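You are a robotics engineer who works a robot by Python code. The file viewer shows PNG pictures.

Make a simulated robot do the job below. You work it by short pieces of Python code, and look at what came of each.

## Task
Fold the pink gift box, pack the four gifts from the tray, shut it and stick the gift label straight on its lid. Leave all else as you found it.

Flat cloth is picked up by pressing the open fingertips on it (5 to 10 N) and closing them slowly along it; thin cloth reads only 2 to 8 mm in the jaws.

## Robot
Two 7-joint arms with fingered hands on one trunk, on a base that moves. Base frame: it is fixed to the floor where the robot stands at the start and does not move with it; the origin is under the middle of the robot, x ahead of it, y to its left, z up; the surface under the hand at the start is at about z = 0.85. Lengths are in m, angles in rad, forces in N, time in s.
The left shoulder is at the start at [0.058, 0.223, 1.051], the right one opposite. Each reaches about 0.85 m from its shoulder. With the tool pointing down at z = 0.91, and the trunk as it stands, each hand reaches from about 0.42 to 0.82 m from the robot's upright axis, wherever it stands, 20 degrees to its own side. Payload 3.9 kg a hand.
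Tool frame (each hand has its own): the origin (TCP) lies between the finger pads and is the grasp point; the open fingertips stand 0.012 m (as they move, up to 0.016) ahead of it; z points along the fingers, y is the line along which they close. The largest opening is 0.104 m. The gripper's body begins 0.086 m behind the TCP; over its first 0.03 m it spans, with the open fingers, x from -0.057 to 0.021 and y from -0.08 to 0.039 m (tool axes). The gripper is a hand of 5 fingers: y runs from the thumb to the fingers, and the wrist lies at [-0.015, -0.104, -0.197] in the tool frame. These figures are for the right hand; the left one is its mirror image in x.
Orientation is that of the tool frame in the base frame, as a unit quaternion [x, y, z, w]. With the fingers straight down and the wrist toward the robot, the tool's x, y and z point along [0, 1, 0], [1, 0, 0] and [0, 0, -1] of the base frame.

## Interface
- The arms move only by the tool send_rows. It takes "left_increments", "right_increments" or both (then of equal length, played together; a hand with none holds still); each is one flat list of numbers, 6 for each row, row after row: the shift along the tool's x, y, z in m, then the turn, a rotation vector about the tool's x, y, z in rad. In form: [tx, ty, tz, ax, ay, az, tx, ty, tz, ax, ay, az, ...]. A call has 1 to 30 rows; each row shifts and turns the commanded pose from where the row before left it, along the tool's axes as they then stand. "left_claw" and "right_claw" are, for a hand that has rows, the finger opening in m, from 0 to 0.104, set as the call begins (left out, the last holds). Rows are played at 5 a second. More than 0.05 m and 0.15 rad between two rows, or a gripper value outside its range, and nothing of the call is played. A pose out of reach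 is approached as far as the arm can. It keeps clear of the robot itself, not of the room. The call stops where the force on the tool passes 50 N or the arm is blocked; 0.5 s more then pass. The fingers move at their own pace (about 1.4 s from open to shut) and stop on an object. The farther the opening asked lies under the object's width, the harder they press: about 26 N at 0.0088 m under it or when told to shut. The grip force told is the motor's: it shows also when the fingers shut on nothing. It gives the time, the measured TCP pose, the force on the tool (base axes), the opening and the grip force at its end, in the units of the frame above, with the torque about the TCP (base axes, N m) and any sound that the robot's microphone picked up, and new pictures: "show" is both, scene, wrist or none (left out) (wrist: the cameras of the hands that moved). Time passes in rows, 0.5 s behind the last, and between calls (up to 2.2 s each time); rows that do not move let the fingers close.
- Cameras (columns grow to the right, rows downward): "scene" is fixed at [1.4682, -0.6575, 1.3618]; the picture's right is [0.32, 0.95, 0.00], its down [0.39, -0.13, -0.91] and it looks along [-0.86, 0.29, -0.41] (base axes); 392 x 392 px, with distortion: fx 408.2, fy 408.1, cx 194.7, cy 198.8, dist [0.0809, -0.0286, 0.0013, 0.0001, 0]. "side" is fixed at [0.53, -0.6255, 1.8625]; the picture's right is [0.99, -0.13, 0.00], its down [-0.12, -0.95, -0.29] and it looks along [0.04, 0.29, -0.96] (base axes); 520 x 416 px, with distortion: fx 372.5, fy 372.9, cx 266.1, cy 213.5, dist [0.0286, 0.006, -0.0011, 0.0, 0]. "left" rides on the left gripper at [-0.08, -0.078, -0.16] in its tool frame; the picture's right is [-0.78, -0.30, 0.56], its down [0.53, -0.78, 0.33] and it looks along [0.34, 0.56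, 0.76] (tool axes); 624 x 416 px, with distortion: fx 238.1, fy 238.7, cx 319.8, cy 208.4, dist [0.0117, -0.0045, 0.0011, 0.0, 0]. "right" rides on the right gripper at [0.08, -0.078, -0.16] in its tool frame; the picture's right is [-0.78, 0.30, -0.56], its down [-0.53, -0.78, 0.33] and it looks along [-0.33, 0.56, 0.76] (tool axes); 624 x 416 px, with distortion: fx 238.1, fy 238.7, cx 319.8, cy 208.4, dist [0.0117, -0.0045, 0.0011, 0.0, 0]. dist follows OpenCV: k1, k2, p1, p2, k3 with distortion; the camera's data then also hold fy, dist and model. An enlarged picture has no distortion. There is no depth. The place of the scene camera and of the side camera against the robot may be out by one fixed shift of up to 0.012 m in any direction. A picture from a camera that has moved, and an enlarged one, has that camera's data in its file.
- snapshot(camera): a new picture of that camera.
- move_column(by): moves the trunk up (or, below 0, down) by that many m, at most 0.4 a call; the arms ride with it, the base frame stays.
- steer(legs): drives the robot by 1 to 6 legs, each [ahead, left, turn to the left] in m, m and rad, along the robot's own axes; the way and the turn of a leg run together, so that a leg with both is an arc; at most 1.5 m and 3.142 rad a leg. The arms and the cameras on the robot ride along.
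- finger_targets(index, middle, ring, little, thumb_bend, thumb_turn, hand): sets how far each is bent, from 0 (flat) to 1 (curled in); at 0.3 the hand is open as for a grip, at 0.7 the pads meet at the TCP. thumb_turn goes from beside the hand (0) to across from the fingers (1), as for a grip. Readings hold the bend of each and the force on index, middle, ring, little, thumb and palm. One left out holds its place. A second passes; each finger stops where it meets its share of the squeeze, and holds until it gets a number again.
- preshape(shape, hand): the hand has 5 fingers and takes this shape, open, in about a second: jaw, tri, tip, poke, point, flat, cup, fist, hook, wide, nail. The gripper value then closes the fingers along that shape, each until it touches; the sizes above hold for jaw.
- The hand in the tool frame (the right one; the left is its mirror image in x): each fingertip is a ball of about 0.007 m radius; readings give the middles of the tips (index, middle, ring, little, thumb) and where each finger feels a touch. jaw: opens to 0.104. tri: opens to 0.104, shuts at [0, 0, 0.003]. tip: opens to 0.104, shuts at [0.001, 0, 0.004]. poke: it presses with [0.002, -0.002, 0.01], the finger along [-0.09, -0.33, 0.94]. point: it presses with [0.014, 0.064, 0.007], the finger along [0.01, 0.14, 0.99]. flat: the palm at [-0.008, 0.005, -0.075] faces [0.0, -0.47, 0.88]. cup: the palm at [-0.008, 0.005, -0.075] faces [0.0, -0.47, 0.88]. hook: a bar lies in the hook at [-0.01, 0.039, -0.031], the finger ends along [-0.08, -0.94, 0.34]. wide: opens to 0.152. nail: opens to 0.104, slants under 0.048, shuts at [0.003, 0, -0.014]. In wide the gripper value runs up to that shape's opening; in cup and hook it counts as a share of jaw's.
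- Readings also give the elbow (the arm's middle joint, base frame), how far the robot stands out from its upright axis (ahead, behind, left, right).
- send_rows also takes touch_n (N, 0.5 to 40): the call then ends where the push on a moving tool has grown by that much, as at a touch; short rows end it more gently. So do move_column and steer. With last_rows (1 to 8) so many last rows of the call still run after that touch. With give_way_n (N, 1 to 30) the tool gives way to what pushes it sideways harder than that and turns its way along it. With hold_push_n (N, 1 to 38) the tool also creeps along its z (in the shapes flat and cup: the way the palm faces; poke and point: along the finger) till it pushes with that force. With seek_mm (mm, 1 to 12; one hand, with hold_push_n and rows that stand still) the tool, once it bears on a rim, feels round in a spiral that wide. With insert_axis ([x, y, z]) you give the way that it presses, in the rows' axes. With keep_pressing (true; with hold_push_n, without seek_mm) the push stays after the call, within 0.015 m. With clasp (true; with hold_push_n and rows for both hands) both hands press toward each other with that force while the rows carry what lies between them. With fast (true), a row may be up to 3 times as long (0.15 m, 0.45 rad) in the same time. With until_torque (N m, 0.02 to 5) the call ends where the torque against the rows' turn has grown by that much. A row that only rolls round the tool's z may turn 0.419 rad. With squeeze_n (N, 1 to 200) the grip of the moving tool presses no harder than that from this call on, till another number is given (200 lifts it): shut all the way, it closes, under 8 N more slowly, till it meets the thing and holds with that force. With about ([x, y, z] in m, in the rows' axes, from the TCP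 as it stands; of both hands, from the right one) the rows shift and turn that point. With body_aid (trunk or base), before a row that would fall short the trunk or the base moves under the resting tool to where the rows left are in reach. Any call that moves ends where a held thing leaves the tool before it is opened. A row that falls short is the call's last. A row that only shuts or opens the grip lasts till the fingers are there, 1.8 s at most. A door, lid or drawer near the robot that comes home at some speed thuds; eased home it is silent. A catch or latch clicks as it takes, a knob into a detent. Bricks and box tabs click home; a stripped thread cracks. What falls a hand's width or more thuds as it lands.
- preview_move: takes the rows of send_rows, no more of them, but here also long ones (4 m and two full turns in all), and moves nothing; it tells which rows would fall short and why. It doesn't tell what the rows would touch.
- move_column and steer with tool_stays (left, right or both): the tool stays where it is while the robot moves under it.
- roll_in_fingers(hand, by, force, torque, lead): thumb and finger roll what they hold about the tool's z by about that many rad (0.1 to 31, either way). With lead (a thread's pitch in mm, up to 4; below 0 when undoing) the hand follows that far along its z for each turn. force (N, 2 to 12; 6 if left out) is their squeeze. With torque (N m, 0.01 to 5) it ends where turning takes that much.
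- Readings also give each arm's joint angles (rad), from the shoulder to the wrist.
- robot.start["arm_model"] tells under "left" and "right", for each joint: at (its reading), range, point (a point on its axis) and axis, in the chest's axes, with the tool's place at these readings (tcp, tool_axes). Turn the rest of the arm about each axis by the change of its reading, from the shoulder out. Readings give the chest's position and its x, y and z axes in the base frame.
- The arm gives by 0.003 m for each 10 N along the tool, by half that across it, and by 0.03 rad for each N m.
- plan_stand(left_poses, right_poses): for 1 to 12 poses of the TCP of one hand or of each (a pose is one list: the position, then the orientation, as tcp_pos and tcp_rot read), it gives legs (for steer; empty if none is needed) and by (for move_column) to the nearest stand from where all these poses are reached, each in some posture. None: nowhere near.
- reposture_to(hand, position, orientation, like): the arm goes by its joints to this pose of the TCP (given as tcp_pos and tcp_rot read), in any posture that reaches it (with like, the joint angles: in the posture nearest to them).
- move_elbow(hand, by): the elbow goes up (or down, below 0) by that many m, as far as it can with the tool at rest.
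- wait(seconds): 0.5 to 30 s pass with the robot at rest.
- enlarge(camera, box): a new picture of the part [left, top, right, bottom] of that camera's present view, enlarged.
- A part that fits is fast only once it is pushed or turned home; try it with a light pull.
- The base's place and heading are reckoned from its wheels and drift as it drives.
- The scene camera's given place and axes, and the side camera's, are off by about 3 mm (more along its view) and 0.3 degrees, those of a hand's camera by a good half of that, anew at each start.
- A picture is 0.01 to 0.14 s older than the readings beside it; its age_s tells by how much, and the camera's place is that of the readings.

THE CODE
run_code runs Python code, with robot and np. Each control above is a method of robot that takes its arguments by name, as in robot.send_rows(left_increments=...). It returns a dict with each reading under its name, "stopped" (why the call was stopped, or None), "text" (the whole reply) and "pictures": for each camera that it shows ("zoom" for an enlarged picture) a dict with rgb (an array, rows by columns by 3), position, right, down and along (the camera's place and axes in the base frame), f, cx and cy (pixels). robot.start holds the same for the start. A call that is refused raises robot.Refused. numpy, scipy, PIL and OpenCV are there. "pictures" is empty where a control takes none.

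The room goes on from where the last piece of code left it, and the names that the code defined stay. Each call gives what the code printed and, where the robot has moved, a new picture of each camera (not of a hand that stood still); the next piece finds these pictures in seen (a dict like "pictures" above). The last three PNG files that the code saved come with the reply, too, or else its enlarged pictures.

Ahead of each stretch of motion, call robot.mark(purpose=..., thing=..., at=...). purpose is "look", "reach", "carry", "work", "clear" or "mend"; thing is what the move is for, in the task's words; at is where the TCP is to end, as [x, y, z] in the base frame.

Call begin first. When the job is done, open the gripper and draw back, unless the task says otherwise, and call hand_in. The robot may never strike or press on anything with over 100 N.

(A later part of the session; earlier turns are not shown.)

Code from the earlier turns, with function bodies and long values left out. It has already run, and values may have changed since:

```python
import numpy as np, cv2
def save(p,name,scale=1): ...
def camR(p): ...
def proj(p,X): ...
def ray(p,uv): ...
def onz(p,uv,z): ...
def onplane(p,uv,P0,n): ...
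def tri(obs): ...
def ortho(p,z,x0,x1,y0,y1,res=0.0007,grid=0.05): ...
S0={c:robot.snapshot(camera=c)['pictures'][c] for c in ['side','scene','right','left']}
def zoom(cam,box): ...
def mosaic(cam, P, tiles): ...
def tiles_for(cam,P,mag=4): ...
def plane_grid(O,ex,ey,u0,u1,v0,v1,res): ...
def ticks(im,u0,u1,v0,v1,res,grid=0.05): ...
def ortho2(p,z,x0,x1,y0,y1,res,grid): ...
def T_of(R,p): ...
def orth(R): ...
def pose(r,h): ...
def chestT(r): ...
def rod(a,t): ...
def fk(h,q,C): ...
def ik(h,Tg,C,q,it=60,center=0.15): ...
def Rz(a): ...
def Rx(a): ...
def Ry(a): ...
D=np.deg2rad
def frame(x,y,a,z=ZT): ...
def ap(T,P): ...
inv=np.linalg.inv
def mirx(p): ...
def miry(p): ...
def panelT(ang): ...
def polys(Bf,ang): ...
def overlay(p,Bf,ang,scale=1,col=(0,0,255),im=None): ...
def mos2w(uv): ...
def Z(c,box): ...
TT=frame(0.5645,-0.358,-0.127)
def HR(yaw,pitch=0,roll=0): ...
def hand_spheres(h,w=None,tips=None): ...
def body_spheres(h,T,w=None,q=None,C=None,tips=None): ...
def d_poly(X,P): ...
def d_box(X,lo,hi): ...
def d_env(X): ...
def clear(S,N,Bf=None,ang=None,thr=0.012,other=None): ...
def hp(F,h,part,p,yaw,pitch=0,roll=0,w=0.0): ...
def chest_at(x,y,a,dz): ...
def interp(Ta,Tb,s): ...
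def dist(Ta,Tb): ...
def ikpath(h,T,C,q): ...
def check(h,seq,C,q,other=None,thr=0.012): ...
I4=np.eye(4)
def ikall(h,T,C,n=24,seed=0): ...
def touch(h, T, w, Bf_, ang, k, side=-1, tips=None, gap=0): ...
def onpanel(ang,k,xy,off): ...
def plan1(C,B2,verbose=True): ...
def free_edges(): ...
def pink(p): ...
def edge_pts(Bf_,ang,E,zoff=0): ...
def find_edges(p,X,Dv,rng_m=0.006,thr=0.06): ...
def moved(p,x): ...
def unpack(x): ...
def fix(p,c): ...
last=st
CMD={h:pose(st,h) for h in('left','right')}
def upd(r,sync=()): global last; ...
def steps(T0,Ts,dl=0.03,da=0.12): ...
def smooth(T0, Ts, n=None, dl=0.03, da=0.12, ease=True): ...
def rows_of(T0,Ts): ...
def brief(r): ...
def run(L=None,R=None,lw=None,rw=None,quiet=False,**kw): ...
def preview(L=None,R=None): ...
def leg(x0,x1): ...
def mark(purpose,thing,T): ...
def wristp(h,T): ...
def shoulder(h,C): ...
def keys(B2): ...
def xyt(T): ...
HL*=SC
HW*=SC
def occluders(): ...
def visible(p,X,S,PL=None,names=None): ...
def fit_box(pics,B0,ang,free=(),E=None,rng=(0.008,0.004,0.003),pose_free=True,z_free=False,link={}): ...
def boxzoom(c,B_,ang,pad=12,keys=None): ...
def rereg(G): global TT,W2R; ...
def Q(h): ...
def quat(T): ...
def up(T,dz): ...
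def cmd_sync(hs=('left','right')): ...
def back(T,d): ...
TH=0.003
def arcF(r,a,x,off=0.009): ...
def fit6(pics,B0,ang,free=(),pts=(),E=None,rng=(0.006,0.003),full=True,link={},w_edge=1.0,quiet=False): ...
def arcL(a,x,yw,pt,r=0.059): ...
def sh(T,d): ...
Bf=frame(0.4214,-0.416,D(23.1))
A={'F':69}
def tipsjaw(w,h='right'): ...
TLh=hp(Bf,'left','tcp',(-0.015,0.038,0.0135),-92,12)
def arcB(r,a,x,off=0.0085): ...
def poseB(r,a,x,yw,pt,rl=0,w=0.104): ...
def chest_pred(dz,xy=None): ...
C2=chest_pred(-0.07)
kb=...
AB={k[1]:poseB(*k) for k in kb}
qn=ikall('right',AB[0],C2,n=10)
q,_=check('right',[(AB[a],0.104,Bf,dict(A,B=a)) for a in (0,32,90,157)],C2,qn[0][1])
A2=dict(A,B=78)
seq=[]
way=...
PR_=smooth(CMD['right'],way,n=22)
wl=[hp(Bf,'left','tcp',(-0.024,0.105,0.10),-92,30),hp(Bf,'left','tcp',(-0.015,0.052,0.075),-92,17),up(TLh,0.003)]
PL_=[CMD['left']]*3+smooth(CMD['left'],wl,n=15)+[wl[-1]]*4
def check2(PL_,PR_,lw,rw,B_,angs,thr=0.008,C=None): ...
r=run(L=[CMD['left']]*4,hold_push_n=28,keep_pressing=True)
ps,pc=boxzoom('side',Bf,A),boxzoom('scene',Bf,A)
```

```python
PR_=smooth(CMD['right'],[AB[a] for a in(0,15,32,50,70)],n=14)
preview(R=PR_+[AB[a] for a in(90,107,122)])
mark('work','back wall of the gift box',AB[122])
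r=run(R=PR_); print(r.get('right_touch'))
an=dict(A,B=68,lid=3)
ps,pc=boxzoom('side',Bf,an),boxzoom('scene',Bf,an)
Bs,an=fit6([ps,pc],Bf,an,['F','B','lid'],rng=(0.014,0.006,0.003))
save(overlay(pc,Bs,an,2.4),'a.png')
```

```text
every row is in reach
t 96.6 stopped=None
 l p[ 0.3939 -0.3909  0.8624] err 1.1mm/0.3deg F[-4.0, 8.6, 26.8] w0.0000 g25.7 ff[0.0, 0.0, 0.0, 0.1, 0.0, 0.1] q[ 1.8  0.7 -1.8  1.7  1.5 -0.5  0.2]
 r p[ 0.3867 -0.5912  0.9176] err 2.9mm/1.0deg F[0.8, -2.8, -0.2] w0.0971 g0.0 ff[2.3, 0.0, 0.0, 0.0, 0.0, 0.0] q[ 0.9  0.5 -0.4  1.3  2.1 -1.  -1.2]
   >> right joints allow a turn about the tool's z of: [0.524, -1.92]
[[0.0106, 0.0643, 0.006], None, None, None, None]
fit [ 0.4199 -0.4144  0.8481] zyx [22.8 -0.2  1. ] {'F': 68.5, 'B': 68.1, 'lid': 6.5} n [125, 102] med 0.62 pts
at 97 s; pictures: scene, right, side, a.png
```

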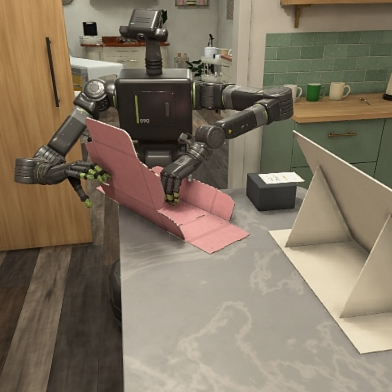

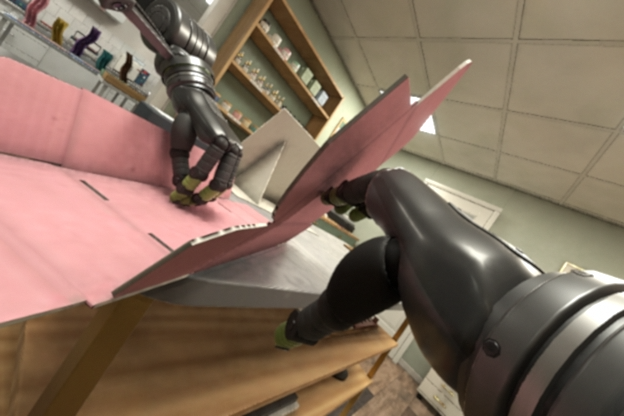

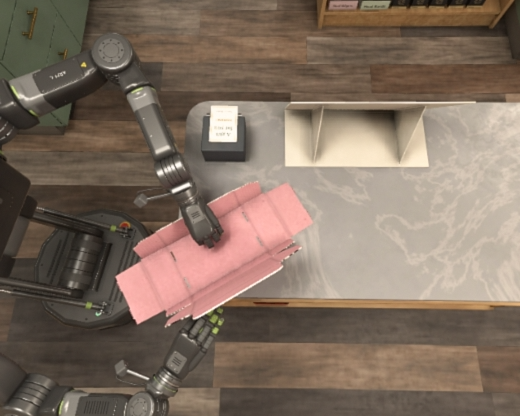

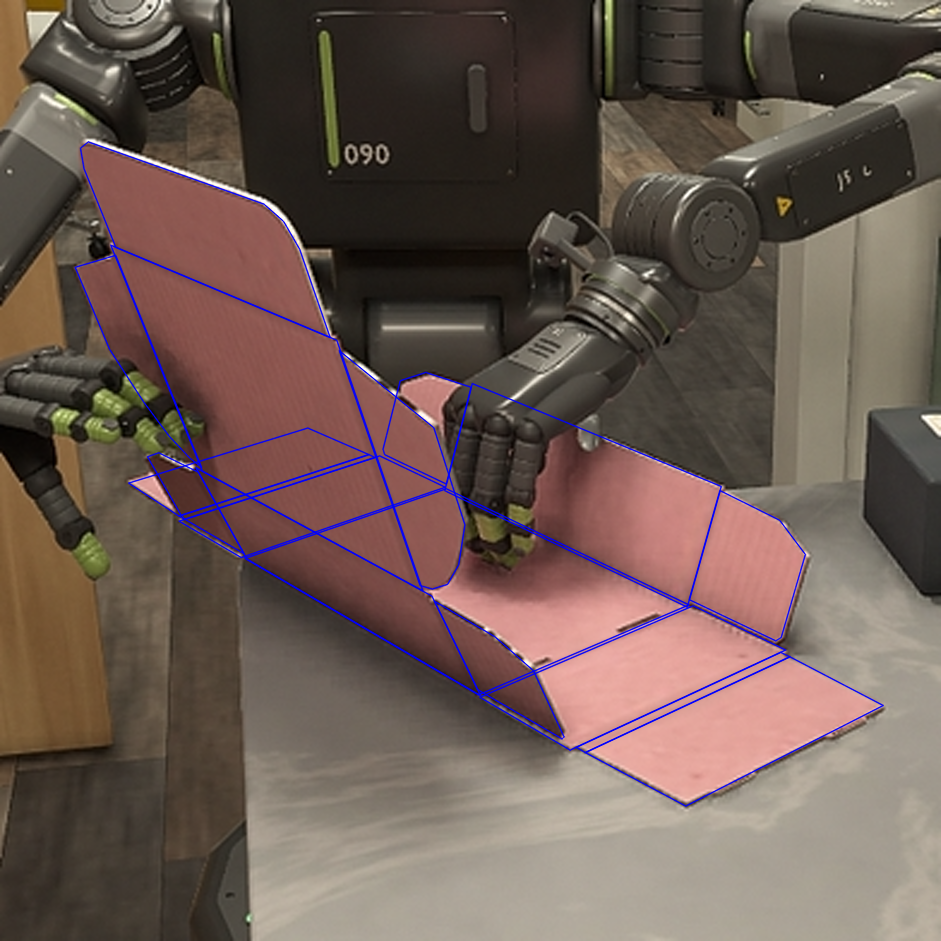

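```python
Bf=frame(0.421,-0.4158,D(23.0))
AB={k[1]:poseB(*k) for k in kb}; AB[125]=poseB(0.10,125,-0.06,45,23)
S,N=body_spheres('left',pose(last,'left'),None,tips=last['left_fingertips']); print(clear(S,N,Bf,dict(A,B=124,lid=5),0.02))
r=run(R=smooth(CMD['right'],[AB[a] for a in(90,107,125)],n=10)+[AB[125]]*2); print(r.get('right_touch'))
an=dict(A,B=122,lid=4)
ps,pc=boxzoom('side',Bf,an),boxzoom('scene',Bf,an)
Bs,an=fit6([ps,pc],Bf,an,['F','B','lid'],rng=(0.012,0.006,0.003))
save(overlay(pc,Bs,an,2.4),'a.png')
cmd_sync(('left',)); T0=pose(last,'left')
wl=[up(T0,0.004),hp(Bf,'left','tcp',(-0.016,0.050,0.045),-92,25),hp(Bf,'left','tcp',(-0.017,0.078,0.080),-92,42),hp(Bf,'left','tcp',(-0.02,0.125,0.092),-92,48),hp(Bf,'left','tcp',(-0.04,0.235,0.125),-92,40)]
PL_=smooth(CMD['left'],wl,n=13)
_=check('left',[(T,0,Bf,an) for T in PL_]+[(PL_[-1],0,Bf,dict(A,B=b,lid=4)) for b in(135,145,155)],chestT(last),Q('left'))
```

```text
['indexTip-table 2', 'indexTip-floor -1', 'thumb-F 15', 'middle-lid 9']
t 101.4 stopped=None
 l p[ 0.3939 -0.3909  0.8624] err 1.1mm/0.3deg F[-3.0, 7.4, 26.8] w0.0000 g26.1 ff[0.0, 0.1, 0.1, 0.0, 0.0, 0.0] q[ 1.8  0.7 -1.8  1.7  1.5 -0.5  0.2]
 r p[ 0.3608 -0.5181  0.9213] err 2.9mm/0.8deg F[0.8, -1.0, 1.4] w0.0982 g0.1 ff[1.4, 0.0, 0.0, 0.0, 0.0, 0.0] q[ 1.3  0.5 -0.8  1.3  1.8 -1.3 -0.9]
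   >> right joints allow a turn about the tool's z of: [4.014, -1.222]
[[0.0094, 0.0668, 0.004], None, None, None, None]
fit [ 0.4215 -0.4157  0.8506] zyx [23.2  0.3  0.1] {'F': 67.7, 'B': 125.1, 'lid': 0.4} n [82, 92] med 0.34 pts 
left cmd-meas [  0.4   0.5 -16.1]
l ok [ 1.8  0.7 -1.8  1.7  1.5 -0.5  0.2] elz 1.08 ['middleTip-table 5', 'middleTip-floor 2', 'middle-lid 9']
l ok [ 1.7  0.8 -1.7  1.8  1.4 -0.5  0.2] elz 1.07 ['middle-lid 10']
l ok [ 1.7  0.9 -1.7  1.8  1.4 -0.4  0.2] elz 1.06 ['thumb-F 10']
l ok [ 1.6  0.9 -1.6  1.9  1.3 -0.3  0.2] elz 1.05 ['thumb-F 8']
l ok [ 1.6  1.  -1.6  1.9  1.3 -0.2  0.2] elz 1.04 ['thumb-F 11']
l ok [ 1.5  1.1 -1.5  2.   1.3 -0.1  0.1] elz 1.04 []
l ok [ 1.6  1.1 -1.7  2.   1.3  0.   0.1] elz 1.05 ['thumbTip-F 8']
l ok [ 1.7  1.2 -1.8  2.1  1.2  0.1  0.2] elz 1.07 []
l ok [ 1.9  1.3 -2.   2.1  1.   0.1  0.5] elz 1.08 []
l ok [ 2.1  1.4 -2.2  2.2  0.7  0.1  0.8] elz 1.10 []
l ok [ 2.5  1.4 -2.5  2.2  0.3  0.1  1.2] elz 1.11 []
l ok [ 2.5  1.5 -2.5  2.3 -0.5  0.2  2. ] elz 1.08 []
l ok [ 2.4  1.6 -2.3  2.3 -0.9  0.3  2.3] elz 1.06 []
l ok [ 2.2  1.6 -2.1  2.3 -0.8  0.3  2.3] elz 1.07 []
l ok [ 2.1  1.6 -2.   2.3 -0.8  0.3  2.3] elz 1.07 []
l ok [ 2.   1.6 -1.9  2.3 -0.8  0.3  2.3] elz 1.07 []
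at 101 s; pictures: scene, right, side, a.png
```

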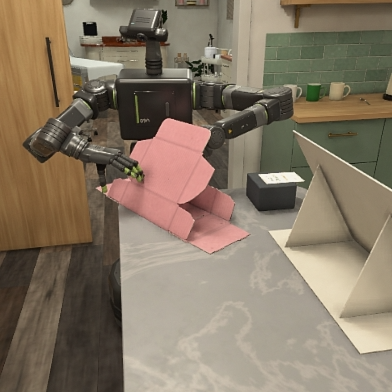

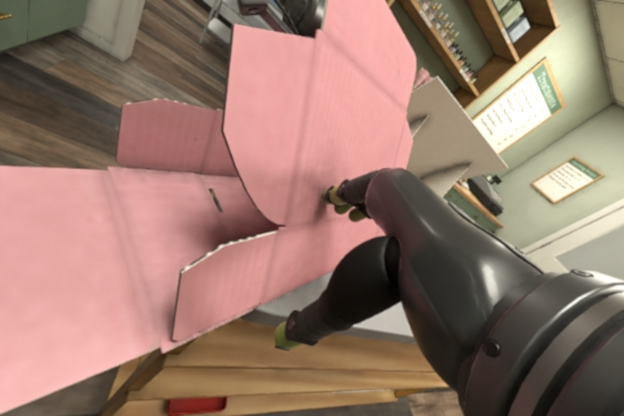

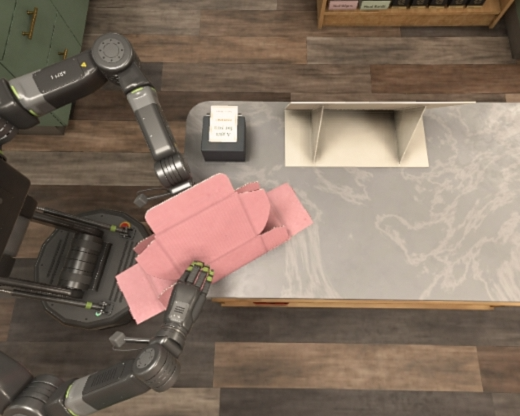

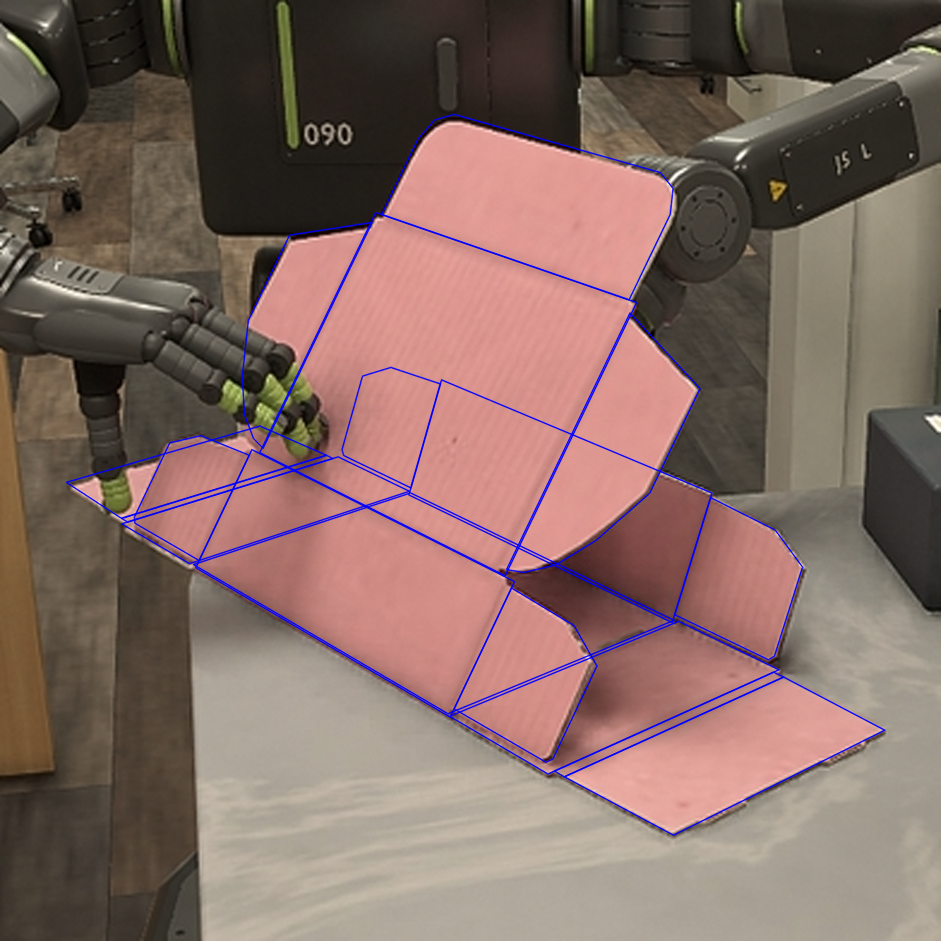

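```python
PR_=[CMD['right']]*4+smooth(CMD['right'],[AB[135]],n=9,ease=False)
check2(PL_,PR_,0,0.104,Bf,lambda i:dict(A,B=125+max(i-3,0)*10/9,lid=1),thr=0.004)
mark('work','back wall of the gift box',AB[157])
r=run(L=PL_,R=PR_); print(r.get('right_touch'))
an=dict(A,B=135,lid=1)
ps,pc=boxzoom('side',Bf,an),boxzoom('scene',Bf,an)
Bs,an=fit6([ps,pc],Bf,an,['F','B','lid'],rng=(0.02,0.01,0.005,0.003),full=False)
save(overlay(pc,Bs,an,2.4),'a.png')
```

```text
0 L ['middleTip-floor 2'] R ['indexTip-lid 1'] err 0 0
1 L [] R ['indexTip-lid 1'] err 0 0
2 L [] R ['indexTip-lid 1'] err 0 0
3 L [] R ['indexTip-lid 1'] err 0 0
4 L [] R ['indexTip-lid 1'] err 0 0
5 L [] R ['indexTip-lid 1'] err 0 0
6 L [] R ['indexTip-lid 1'] err 0 0
7 L [] R ['indexTip-lid 1'] err 0 0
8 L [] R ['indexTip-lid 1'] err 0 0
9 L [] R ['indexTip-lid 1'] err 0 0
10 L [] R ['indexTip-lid 1'] err 0 0
11 L [] R ['indexTip-lid 1'] err 0 0
12 L [] R ['indexTip-lid 1'] err 0 0
t 105.0 stopped=None
 l p[ 0.2944 -0.2169  0.9793] err 5.1mm/1.0deg F[0.3, 0.2, 0.1] w0.0000 g25.8 ff[0.0, 0.0, 0.1, 0.0, 0.0, 0.1] q[ 2.7  1.6 -2.6  2.3 -1.   0.4  2.5]
 r p[ 0.3563 -0.5059  0.9152] err 1.7mm/0.7deg F[0.2, -0.2, -0.6] w0.0980 g0.1 ff[0.1, 0.1, 0.0, 0.0, 0.0, 0.0] q[ 1.3  0.5 -0.8  1.3  1.8 -1.3 -0.8]
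   >> left joints allow a turn about the tool's z of: [0.0, 0.0]
   >> right joints allow a turn about the tool's z of: [4.014, -1.222]
None
fit [ 0.4139 -0.423   0.85  ] zyx [25.9  0.   0. ] {'F': 66.7, 'B': 147.5, 'lid': 6.1} n [11, 7] med 0.14 pts
at 105 s; pictures: scene, right, left, side, a.png
```

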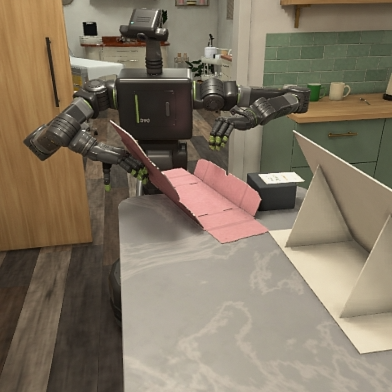

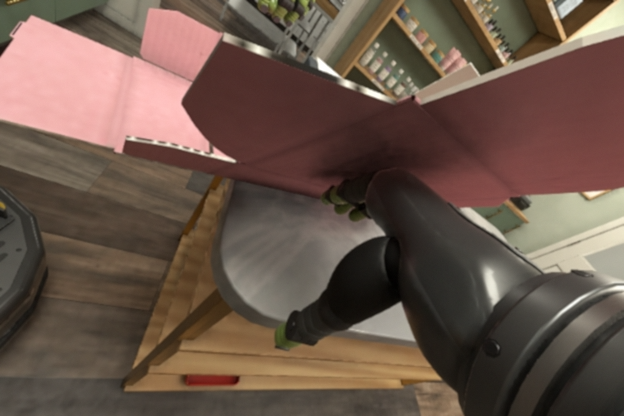

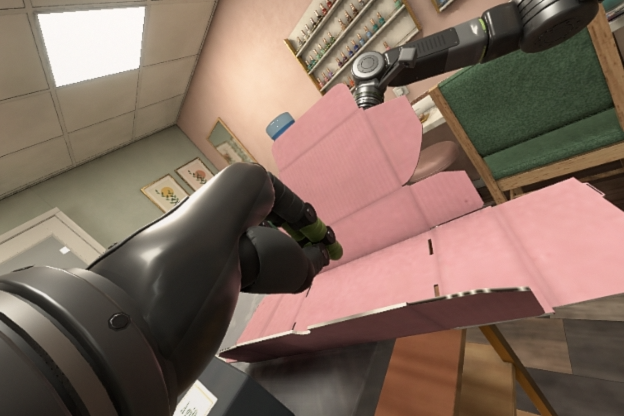

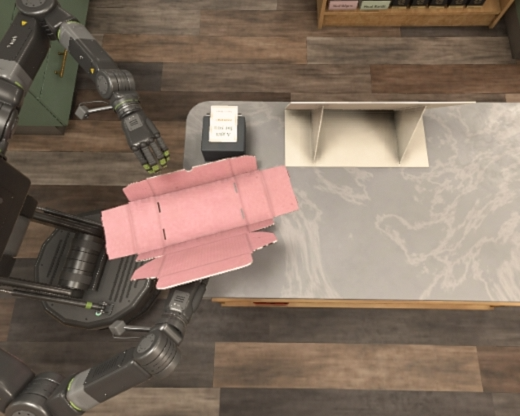

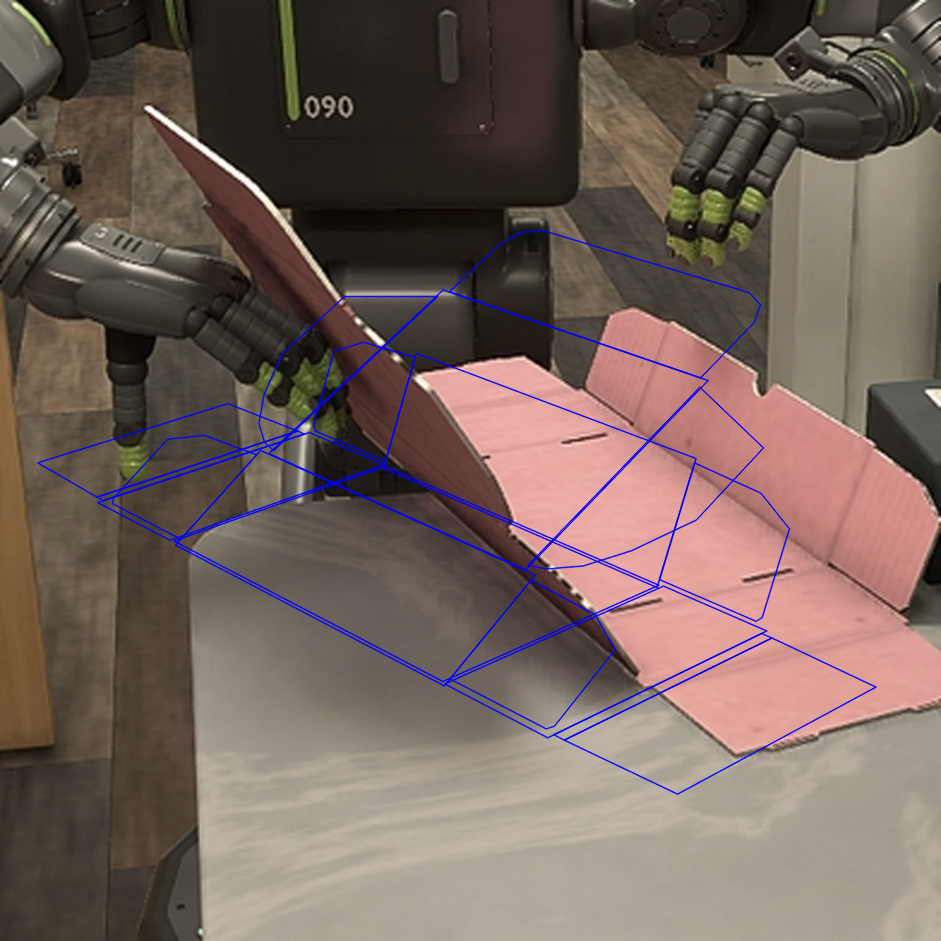

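```python
ps=Z('side',[90,90,310,300]); pc=Z('scene',[95,110,310,260])
sp=fix(robot.snapshot(camera='side')['pictures']['side'],'side')
c=onz(sp,[(107,259),(102,210),(298,209),(288,166)],0.853); print(c.round(3)); a0=np.arctan2(*(c[2]+c[3]-c[0]-c[1])[1::-1]); B0=frame(*c.mean(0)[:2],a0)
Bs,an=fit6([ps,pc],B0,{'F':68,'B':56},['F','B','lid','On'],rng=(0.02,0.012,0.006,0.003))
print('T',xyt(inv(TT)@Bs))
save(overlay(pc,Bs,an,2.4),'a.png'); save(overlay(ps,Bs,an,2.2),'b.png')
a=S0['side']['rgb'][90:175,190:260]; b=sp['rgb'][90:175,190:260]; save(np.hstack([a,b]),'c.png',6)
```

```text
[[ 0.123 -0.405  0.853]
 [ 0.109 -0.262  0.853]
 [ 0.662 -0.33   0.853]
 [ 0.653 -0.194  0.853]]
fit [ 0.3821 -0.2965  0.8459] zyx [ 7.9 -0.2  2. ] {'F': 67.3, 'B': 60.7, 'lid': -0.1, 'On': 1.9} n [127, 106] med 0.53 pts 
T [-0.18895629  0.03791052  0.26696378]
at 105 s; pictures: a.png, b.png, c.png
```

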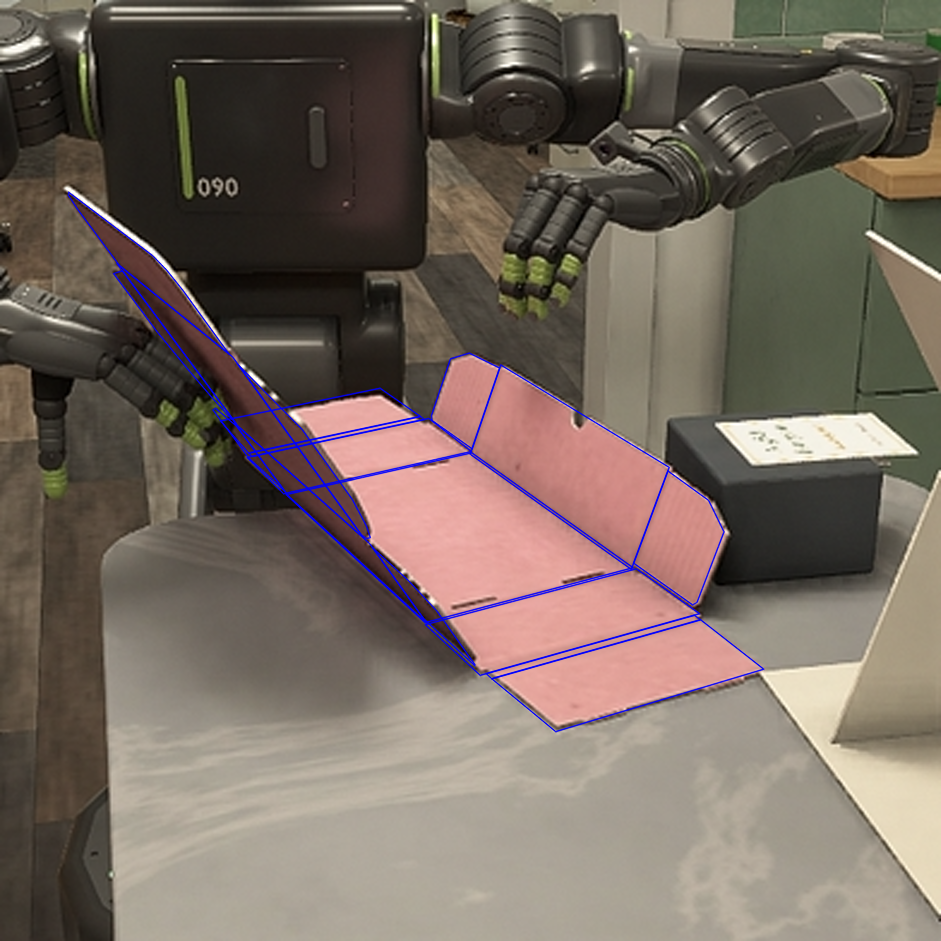

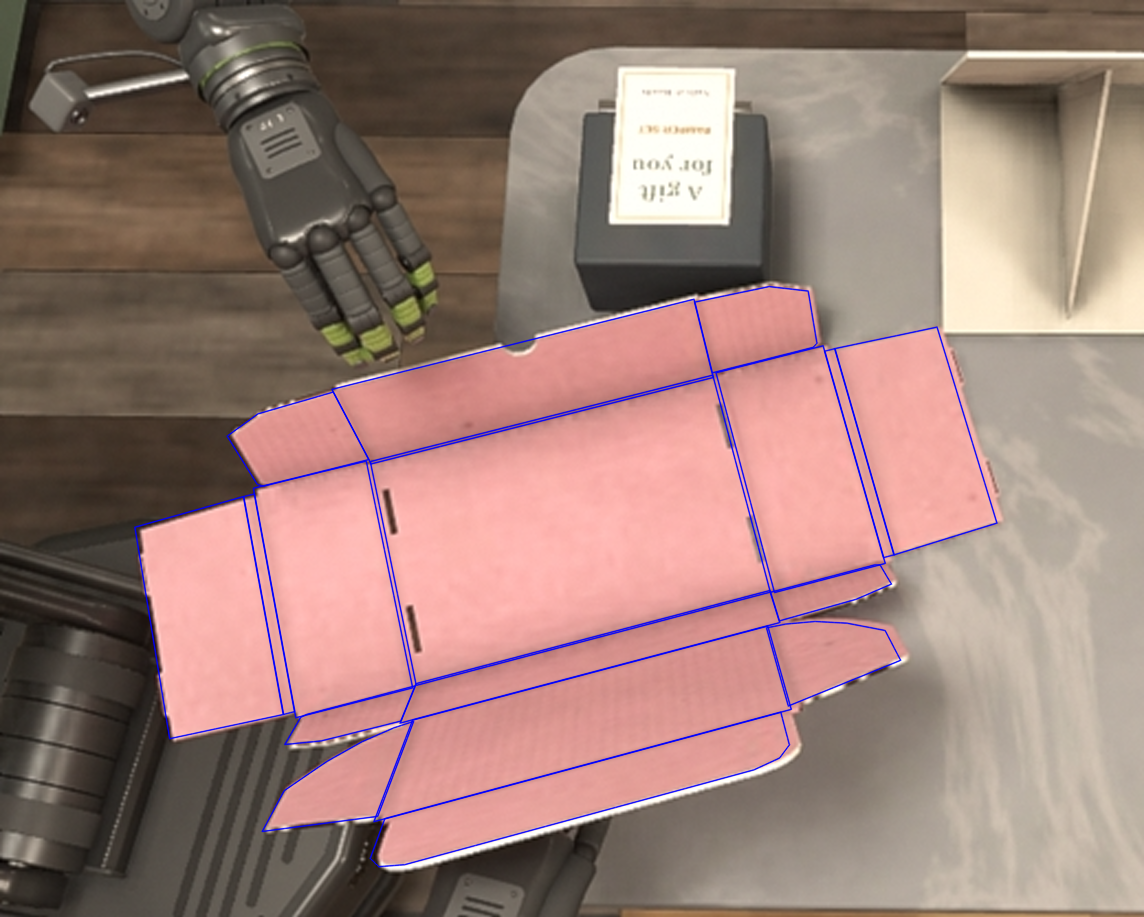

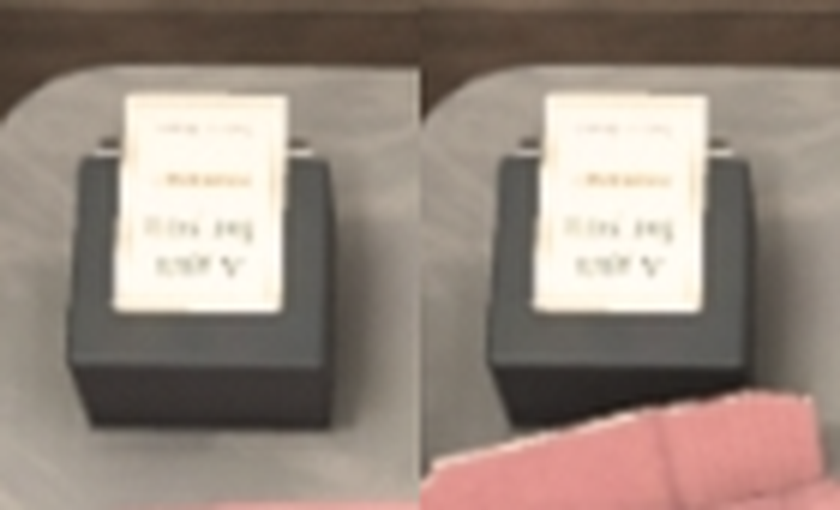

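```python
pl=boxzoom('left',Bs,an)
Bf,A=fit6([ps,pc],frame(*xyt(Bs)),{'F':68,'B':60},['F','B'],full=False); fit6([pl],Bf,A,['F','B'],full=False)
Bf=sh(Bf,[0,-0.001,0]); cmd_sync(); C=chestT(last)
print(clear(*body_spheres('right',pose(last,'right'),None,tips=last['right_fingertips']),Bf,A,0.02))
def onF(x,h,a,n=0): return onpanel({'F':a},'F',(x,HW+h),-TH/2+n)
GF=hp(I4,'left','tcp',onF(-0.015,0.040,A['F']),-90,90-A['F']-3)
wl=[back(Bf@GF,0.065),Bf@GF]
PL_=smooth(CMD['left'],wl,n=10)
q,_=check('left',[(T,0.04,Bf,A) for T in PL_[3:]],C,Q('left'))
B2=TT@frame(-0.135,-0.06,D(18),0); print(xyt(B2),xyt(inv(frame(*last['robot x, y, heading']))@B2))
TLh=hp(B2,'left','tcp',(0.045,0.066,0.0135),-90,0)
q,oL=check('left',[(B2@GF,0,B2,A),(TLh,0.05,B2,dict(A,F=85))],C,q)
preview(L=PL_+[B2@GF,TLh])
def poseE(B_,A_,k,a,yw,pt,r,h=0.04,part='index',rl=0,hand='right'):
    an=dict(A_); an[k]=a; sx=-1 if k[2]=='n' else 1; sy=-1 if k[1]=='B' else 1
    return touch(hand,hp(B_,hand,part,onpanel(an,k,(sx*(HL+r),sy*(HW+h)),-0.01),yw,pt,rl),0,B_,an,k),an
A2=dict(F=85,B=58)
EB=[poseE(B2,A2,'eBn',*k) for k in[(0,25,50,0.062),(30,15,50,0.060),(60,0,48,0.058),(90,-15,45,0.056),(115,-32,42,0.054),(135,-45,40,0.052)]]
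qq,_=check('right',[(T,0,B2,an) for T,an in EB],C,Q('right'),oL)
print([ap(inv(B2),T[:3,3]).round(3).tolist() for T,an in EB])
A2['eBn']=68
EF=[poseE(B2,A2,'eFn',*k,part='ring') for k in[(0,-25,50,0.055),(30,-12,50,0.055),(60,2,48,0.055),(90,16,45,0.054),(115,30,40,0.052),(135,42,36,0.050)]]
qq,_=check('right',[(T,0,B2,an) for T,an in EF],C,qq,oL)
print([ap(inv(B2),T[:3,3]).round(3).tolist() for T,an in EF])
```

```text
fit [ 0.3859 -0.2977  0.85  ] zyx [ 8.1  0.  -0. ] {'F': 68.6, 'B': 58.8} n [136, 76] med 0.67 pts 
fit [ 0.3858 -0.2945  0.85  ] zyx [ 8.2  0.  -0. ] {'F': 66.5, 'B': 57.6} n [73] med 0.46 pts 
left cmd-meas [-0.8 -0.5 -0.8]
right cmd-meas [-0.3 -0.9 -0.1]
['index-lid 5']
l ok [ 2.3  1.4 -2.1  2.  -0.7  0.6  2.2] elz 1.10 []
l ok [ 2.2  1.4 -2.   1.9 -0.7  0.7  2.2] elz 1.11 []
l ok [ 2.1  1.3 -2.   1.9 -0.8  0.8  2.3] elz 1.11 []
l ok [ 2.   1.3 -1.9  1.9 -0.8  0.8  2.3] elz 1.10 []
l ok [ 2.   1.3 -1.9  1.9 -0.8  0.8  2.2] elz 1.10 []
l ok [ 1.9  1.3 -1.8  1.9 -0.8  0.7  2.2] elz 1.09 []
l ok [ 1.8  1.3 -1.8  1.9 -0.8  0.7  2.2] elz 1.08 []
[ 0.42305028 -0.40055013  0.18516251] [0.59652937 0.07617438 0.49316251]
l ok [ 1.8  1.  -1.8  1.7 -1.   0.5  2.5] elz 1.09 ['thumbTip-F -8']
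l ok [ 1.9  0.6 -1.9  1.3 -1.   0.8  2.5] elz 1.11 ['middleTip-table 2', 'middleTip-floor -1', 'thumb-F -3']
every row is in reach
r ok [ 0.4  0.8 -0.4  2.   1.8 -0.5 -0.9] elz 0.86 ['index-eBn 0']
r ok [ 0.3  0.7 -0.4  2.2  0.9 -0.5 -0.1] elz 0.83 ['index-eBn 0']
r ok [ 0.3  0.3 -0.3  2.3  0.3 -0.9  0.1] elz 0.77 ['index-eBn 0']
r ok [ 0.3 -0.  -0.5  2.3 -0.2 -1.1  0.2] elz 0.76 ['indexTip-eBn 0']
r ok [ 0.4 -0.2 -0.6  2.1 -0.7 -1.2  0.4] elz 0.77 ['indexTip-eBn 0']
r ok [ 0.5 -0.2 -0.7  2.  -0.9 -1.4  0.7] elz 0.79 ['indexTip-eBn 0']
[[-0.18, -0.123, 0.025], [-0.178, -0.09, 0.045], [-0.158, -0.067, 0.059], [-0.132, -0.056, 0.065], [-0.11, -0.057, 0.064], [-0.094, -0.063, 0.059]]
r ok [ 0.3 -0.1 -1.2  2.1 -1.2 -1.4  0.9] elz 0.76 ['little-eFn 0']
r ok [ 0.4  0.1 -1.1  2.3 -0.8 -1.2  0.8] elz 0.76 ['littleTip-eFn 0']
r ok [ 0.5  0.3 -1.   2.3 -0.4 -1.   0.8] elz 0.79 ['littleTip-eFn -0']
r ok [ 0.7  0.5 -1.   2.2  0.1 -0.8  0.7] elz 0.84 ['ringTip-eFn -0']
r ok [ 1.   0.6 -1.1  2.1  0.6 -0.5  0.5] elz 0.92 ['indexTip-F 10', 'middleTip-eFn 0']
r ok [ 1.4  0.7 -1.5  1.9  1.2 -0.3  0.1] elz 1.01 ['indexTip-F 8', 'indexTip-eFn 0']
[[-0.161, 0.126, 0.037], [-0.167, 0.094, 0.04], [-0.156, 0.066, 0.042], [-0.135, 0.053, 0.044], [-0.118, 0.053, 0.044], [-0.111, 0.055, 0.043]]
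at 105 s; pictures: scene, side, 227_zoom.png
```

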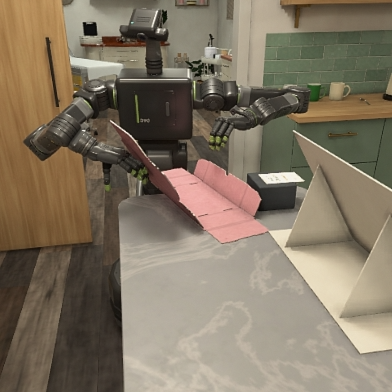

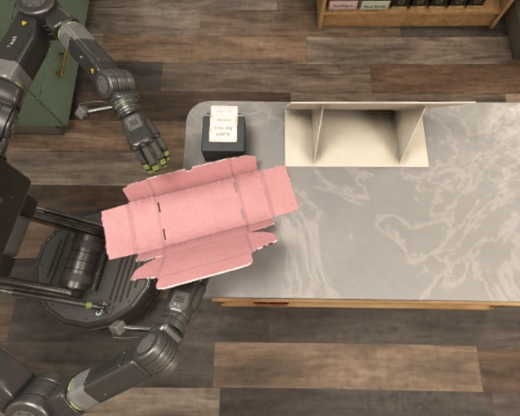

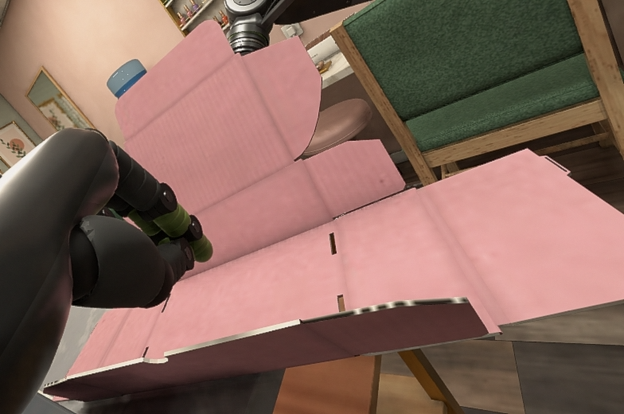

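```python
TRw=sh(EB[0][0],B2[:3,:3]@np.array([-0.012,-0.022,0.0]))
PR_=smooth(CMD['right'],[sh(interp(CMD['right'],TRw,0.5),B2[:3,:3]@np.array([-0.0,-0.02,0.0])),TRw],n=11)
PL_=smooth(CMD['left'],wl,n=11)
check2(PL_,PR_,0.04,lambda i:max(0.104-0.015*i,0),Bf,A)
check2([interp(Bf@GF,B2@GF,s) for s in(0.5,1)],[TRw]*2,0.01,0,B2,A,thr=0.015)
preview(L=PL_,R=PR_)
mark('mend','pink gift box (it slid; take it by the front wall)',Bf@GF)
r=run(L=PL_,R=PR_,lw=0.04,rw=0.0)
r=run(L=[CMD['left']]*3,lw=0.0,squeeze_n=14); print(r['left_fingertips'],r.get('left_touch'))
```

```text
0 L ['ring-F 10'] R [] err 0 0
1 L ['thumbTip-F 4'] R [] err 0 0
every row is in reach
t 107.6 stopped=None
 l p[ 0.3568 -0.2104  0.8886] err 1.3mm/0.2deg F[0.7, -1.1, 0.2] w0.0375 g0.1 ff[0.0, 0.1, 0.0, 0.0, 0.0, 0.0] q[ 2.1  1.2 -2.2  1.9 -0.7  0.6  2.1]
 r p[ 0.2612 -0.579   0.875 ] err 1.1mm/0.4deg F[-0.2, -0.4, -0.3] w0.0289 g0.1 ff[0.0, 0.0, 0.0, 0.0, 0.0, 0.0] q[ 0.4  0.9 -0.3  2.   1.9 -0.5 -1. ]
   >> left joints allow a turn about the tool's z of: [5.585, -0.349]
   >> right joints allow a turn about the tool's z of: [0.175, -2.967]
t 110.0 stopped=None
 l p[ 0.3572 -0.2101  0.889 ] err 0.9mm/0.2deg F[0.0, -0.7, 0.4] w0.0000 g14.3 ff[8.1, 1.3, 5.3, 0.3, 14.5, 0.1] q[ 2.1  1.2 -2.2  1.9 -0.7  0.6  2.1]
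 r p[ 0.2612 -0.5788  0.8748] err 1.0mm/0.5deg F[1.4, -0.8, 0.3] w0.0002 g25.8 ff[0.0, 0.0, 0.0, 0.1, 0.0, 0.1] q[ 0.4  0.9 -0.3  2.   1.9 -0.5 -1. ]
   >> left joints allow a turn about the tool's z of: [5.585, -0.349]
[[-0.0063, 0.0037, 0.0047], [0.0114, 0.0053, 0.0027], [0.0278, 0.0037, 0.0005], [0.0421, 0.0019, -0.0121], [0.0009, -0.009, 0.0032]] [[-0.0066, -0.0012, 0.0048], [0.0104, -0.0007, 0.0027], [0.0286, -0.0023, 0.0022], None, [0.0003, -0.0033, 0.002]]
at 110 s; pictures: scene, right, left, side
```

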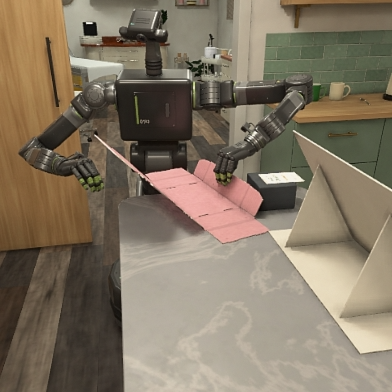

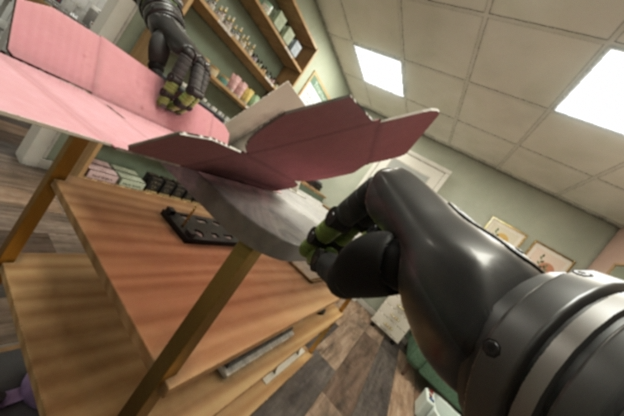

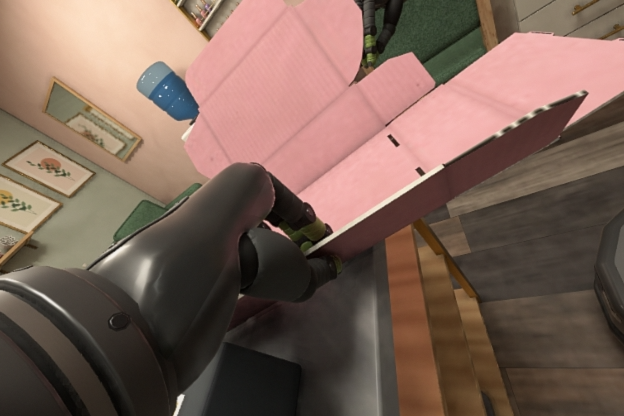

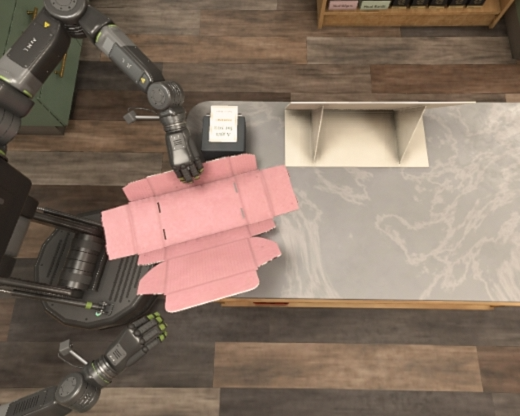

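```python
ps=Z('side',[90,90,320,320]); pc=Z('scene',[85,110,310,260]); pl=boxzoom('left',Bf,dict(A,B=42))
Bf1,A=fit6([ps,pc],Bf,{'F':68,'B':42},['F','B','lid'],full=False,rng=(0.02,0.01,0.005,0.003)); fit6([pl],Bf1,A,['F','B'],full=False)
save(overlay(pc,Bf1,A,2.4),'a.png')
B2=TT@frame(-0.145,-0.065,D(20),0)
GF=inv(Bf1)@CMD['left']
def poseB(B_,r,a,x,yw,pt,rl=0,w=0.0):
    an=dict(A,B=a,lid=0); return touch('right',hp(B_,'right','middle',arcB(r,a,x),yw,pt,rl,w=w),w,B_,an,'lid',gap=0.0003)
kb=[(0.11,40,-0.055,38,85),(0.11,60,-0.06,38,74),(0.105,80,-0.06,40,62),(0.10,100,-0.06,42,50),(0.097,120,-0.06,44,38),(0.095,140,-0.06,45,24),(0.093,159,-0.06,45,12)]
AB={k[1]:poseB(B2,*k) for k in kb}
TLs_=hp(B2,'left','middle',(-0.095,HW+0.0135,0.009),-85,92)
TLs_=touch('left',TLs_,0,B2,A,'F',gap=0.001); print(ap(inv(B2),TLs_[:3,3]))
C=chestT(last); q,oL=check('left',[(TLs_,0,B2,dict(A,B=160,lid=0))],C,Q('left'))
_=check('right',[(AB[a],0,B2,dict(A,B=a,lid=0)) for a in AB],C,Q('right'),oL)
print(clear(*body_spheres('right',CMD['right'],0),B2,A,0.02))
```

```text
fit [ 0.3861 -0.2958  0.85  ] zyx [8.1 0.  0. ] {'F': 64.7, 'B': 48.4, 'lid': -2.1} n [122, 95] med 0.72 pts 
fit [ 0.385  -0.2965  0.85  ] zyx [ 9.2  0.  -0. ] {'F': 61.6, 'B': 49.3} n [62] med 0.31 pts 
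[-0.10630047  0.09615991  0.00571025]
l ok [ 0.6  0.9 -1.2  1.7  0.7  1.1  0.1] elz 0.87 ['ringTip-table 3', 'indexTip-floor 8', 'indexTip-F 1', 'indexTip-eFn 2', 'indexTip-On 8']
r ok [ 0.8  0.2  0.   1.   2.3 -1.3 -1.7] elz 0.83 ['index-lid 0', 'index-fn 3']
r ok [ 0.7  0.2 -0.   1.3  2.1 -1.2 -1.4] elz 0.82 ['index-lid 0', 'index-fn 4']
r ok [ 0.8  0.3 -0.2  1.5  1.9 -1.1 -1.1] elz 0.83 ['indexTip-lid 0']
r ok [ 0.8  0.4 -0.3  1.6  1.7 -1.1 -0.9] elz 0.85 ['indexTip-lid 0']
r ok [ 0.9  0.4 -0.5  1.6  1.5 -1.1 -0.6] elz 0.88 ['indexTip-lid 0']
r ok [ 1.1  0.4 -0.6  1.6  1.4 -1.2 -0.5] elz 0.91 ['indexTip-lid 0']
r ok [ 1.2  0.3 -0.8  1.6  1.3 -1.3 -0.3] elz 0.93 ['indexTip-lid 0']
['index-eBn 6']
at 110 s; pictures: a.png
```

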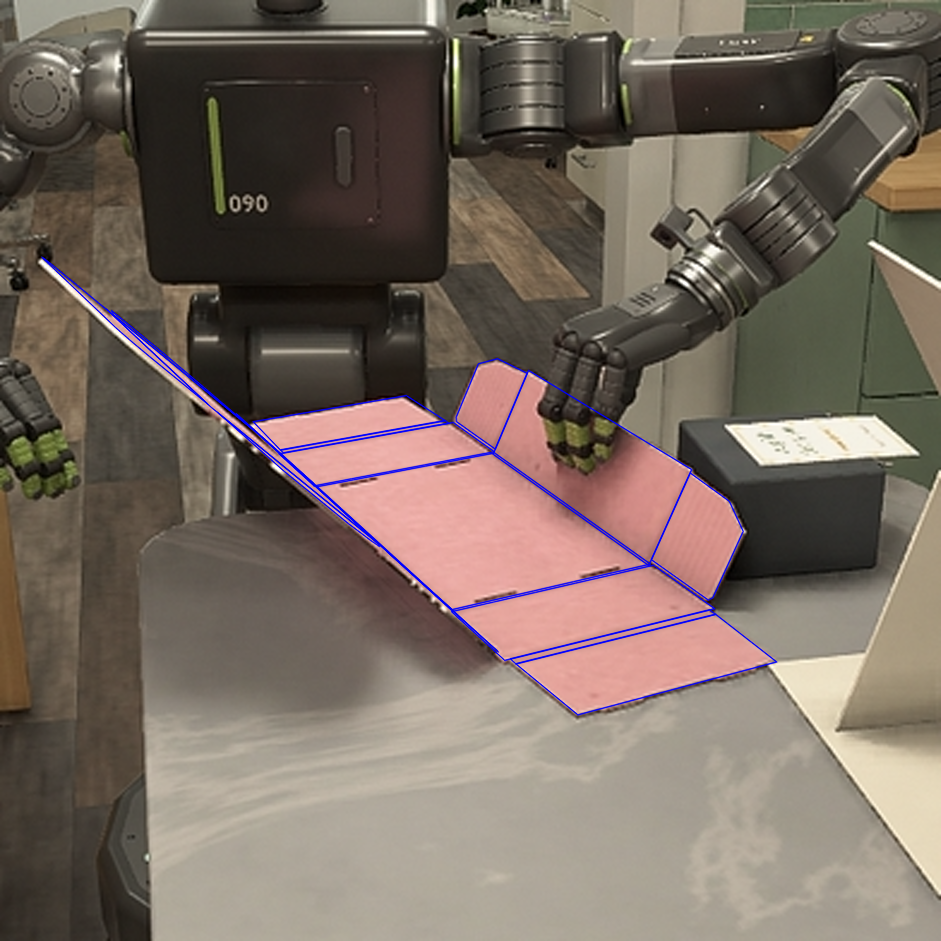

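```python
PL_=smooth(CMD['left'],[B2@GF],n=10)
PR_=smooth(CMD['right'],[sh(interp(CMD['right'],AB[40],0.5),B2[:3,:3]@np.array([0,-0.015,0])),AB[40]],n=10)
C=chestT(last); qr=Q('right')
for a,b in zip(PL_,PR_):
    qr,e,_=ikpath('right',b,C,qr); c_=clear(*body_spheres('right',b,0,qr,C),a@inv(GF),A,0.012)
    if c_ or e>0.002: print(c_,e)
preview(L=PL_,R=PR_)
mark('carry','pink gift box (back to its working place)',B2@GF)
r=run(L=PL_,R=PR_)
ps,pc=boxzoom('side',B2,A),boxzoom('scene',B2,A)
Bf,A=fit6([ps,pc],B2,A,['F','B','lid'],full=False,rng=(0.015,0.008,0.004,0.003)); print(xyt(B2))
save(overlay(ps,Bf,A,1.8),'a.png')
```

```text
every row is in reach
t 112.7 stopped=None
 l p[ 0.3777 -0.3216  0.8886] err 0.8mm/0.2deg F[0.2, -0.2, 0.8] w0.0000 g13.8 ff[10.1, 1.9, 2.2, 0.0, 13.6, 0.0] q[ 2.1  0.9 -2.2  1.8 -0.7  0.3  2.3]
 r p[ 0.3872 -0.5872  0.9006] err 1.7mm/0.1deg F[0.4, -0.1, -0.2] w0.0002 g25.9 ff[0.0, 0.0, 0.0, 0.1, 0.0, 0.0] q[ 0.8  0.2 -0.1  1.   2.4 -1.3 -1.7]
   >> left joints allow a turn about the tool's z of: [5.934, -0.175]
   >> right joints allow a turn about the tool's z of: [1.745, -1.396]
fit [ 0.4217 -0.4003  0.85  ] zyx [19.5  0.   0. ] {'F': 68.4, 'B': 43.1, 'lid': 2.4} n [126, 80] med 0.77 pts 
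[ 0.41249017 -0.4042222   0.2200691 ]
at 113 s; pictures: scene, right, left, side, a.png
```

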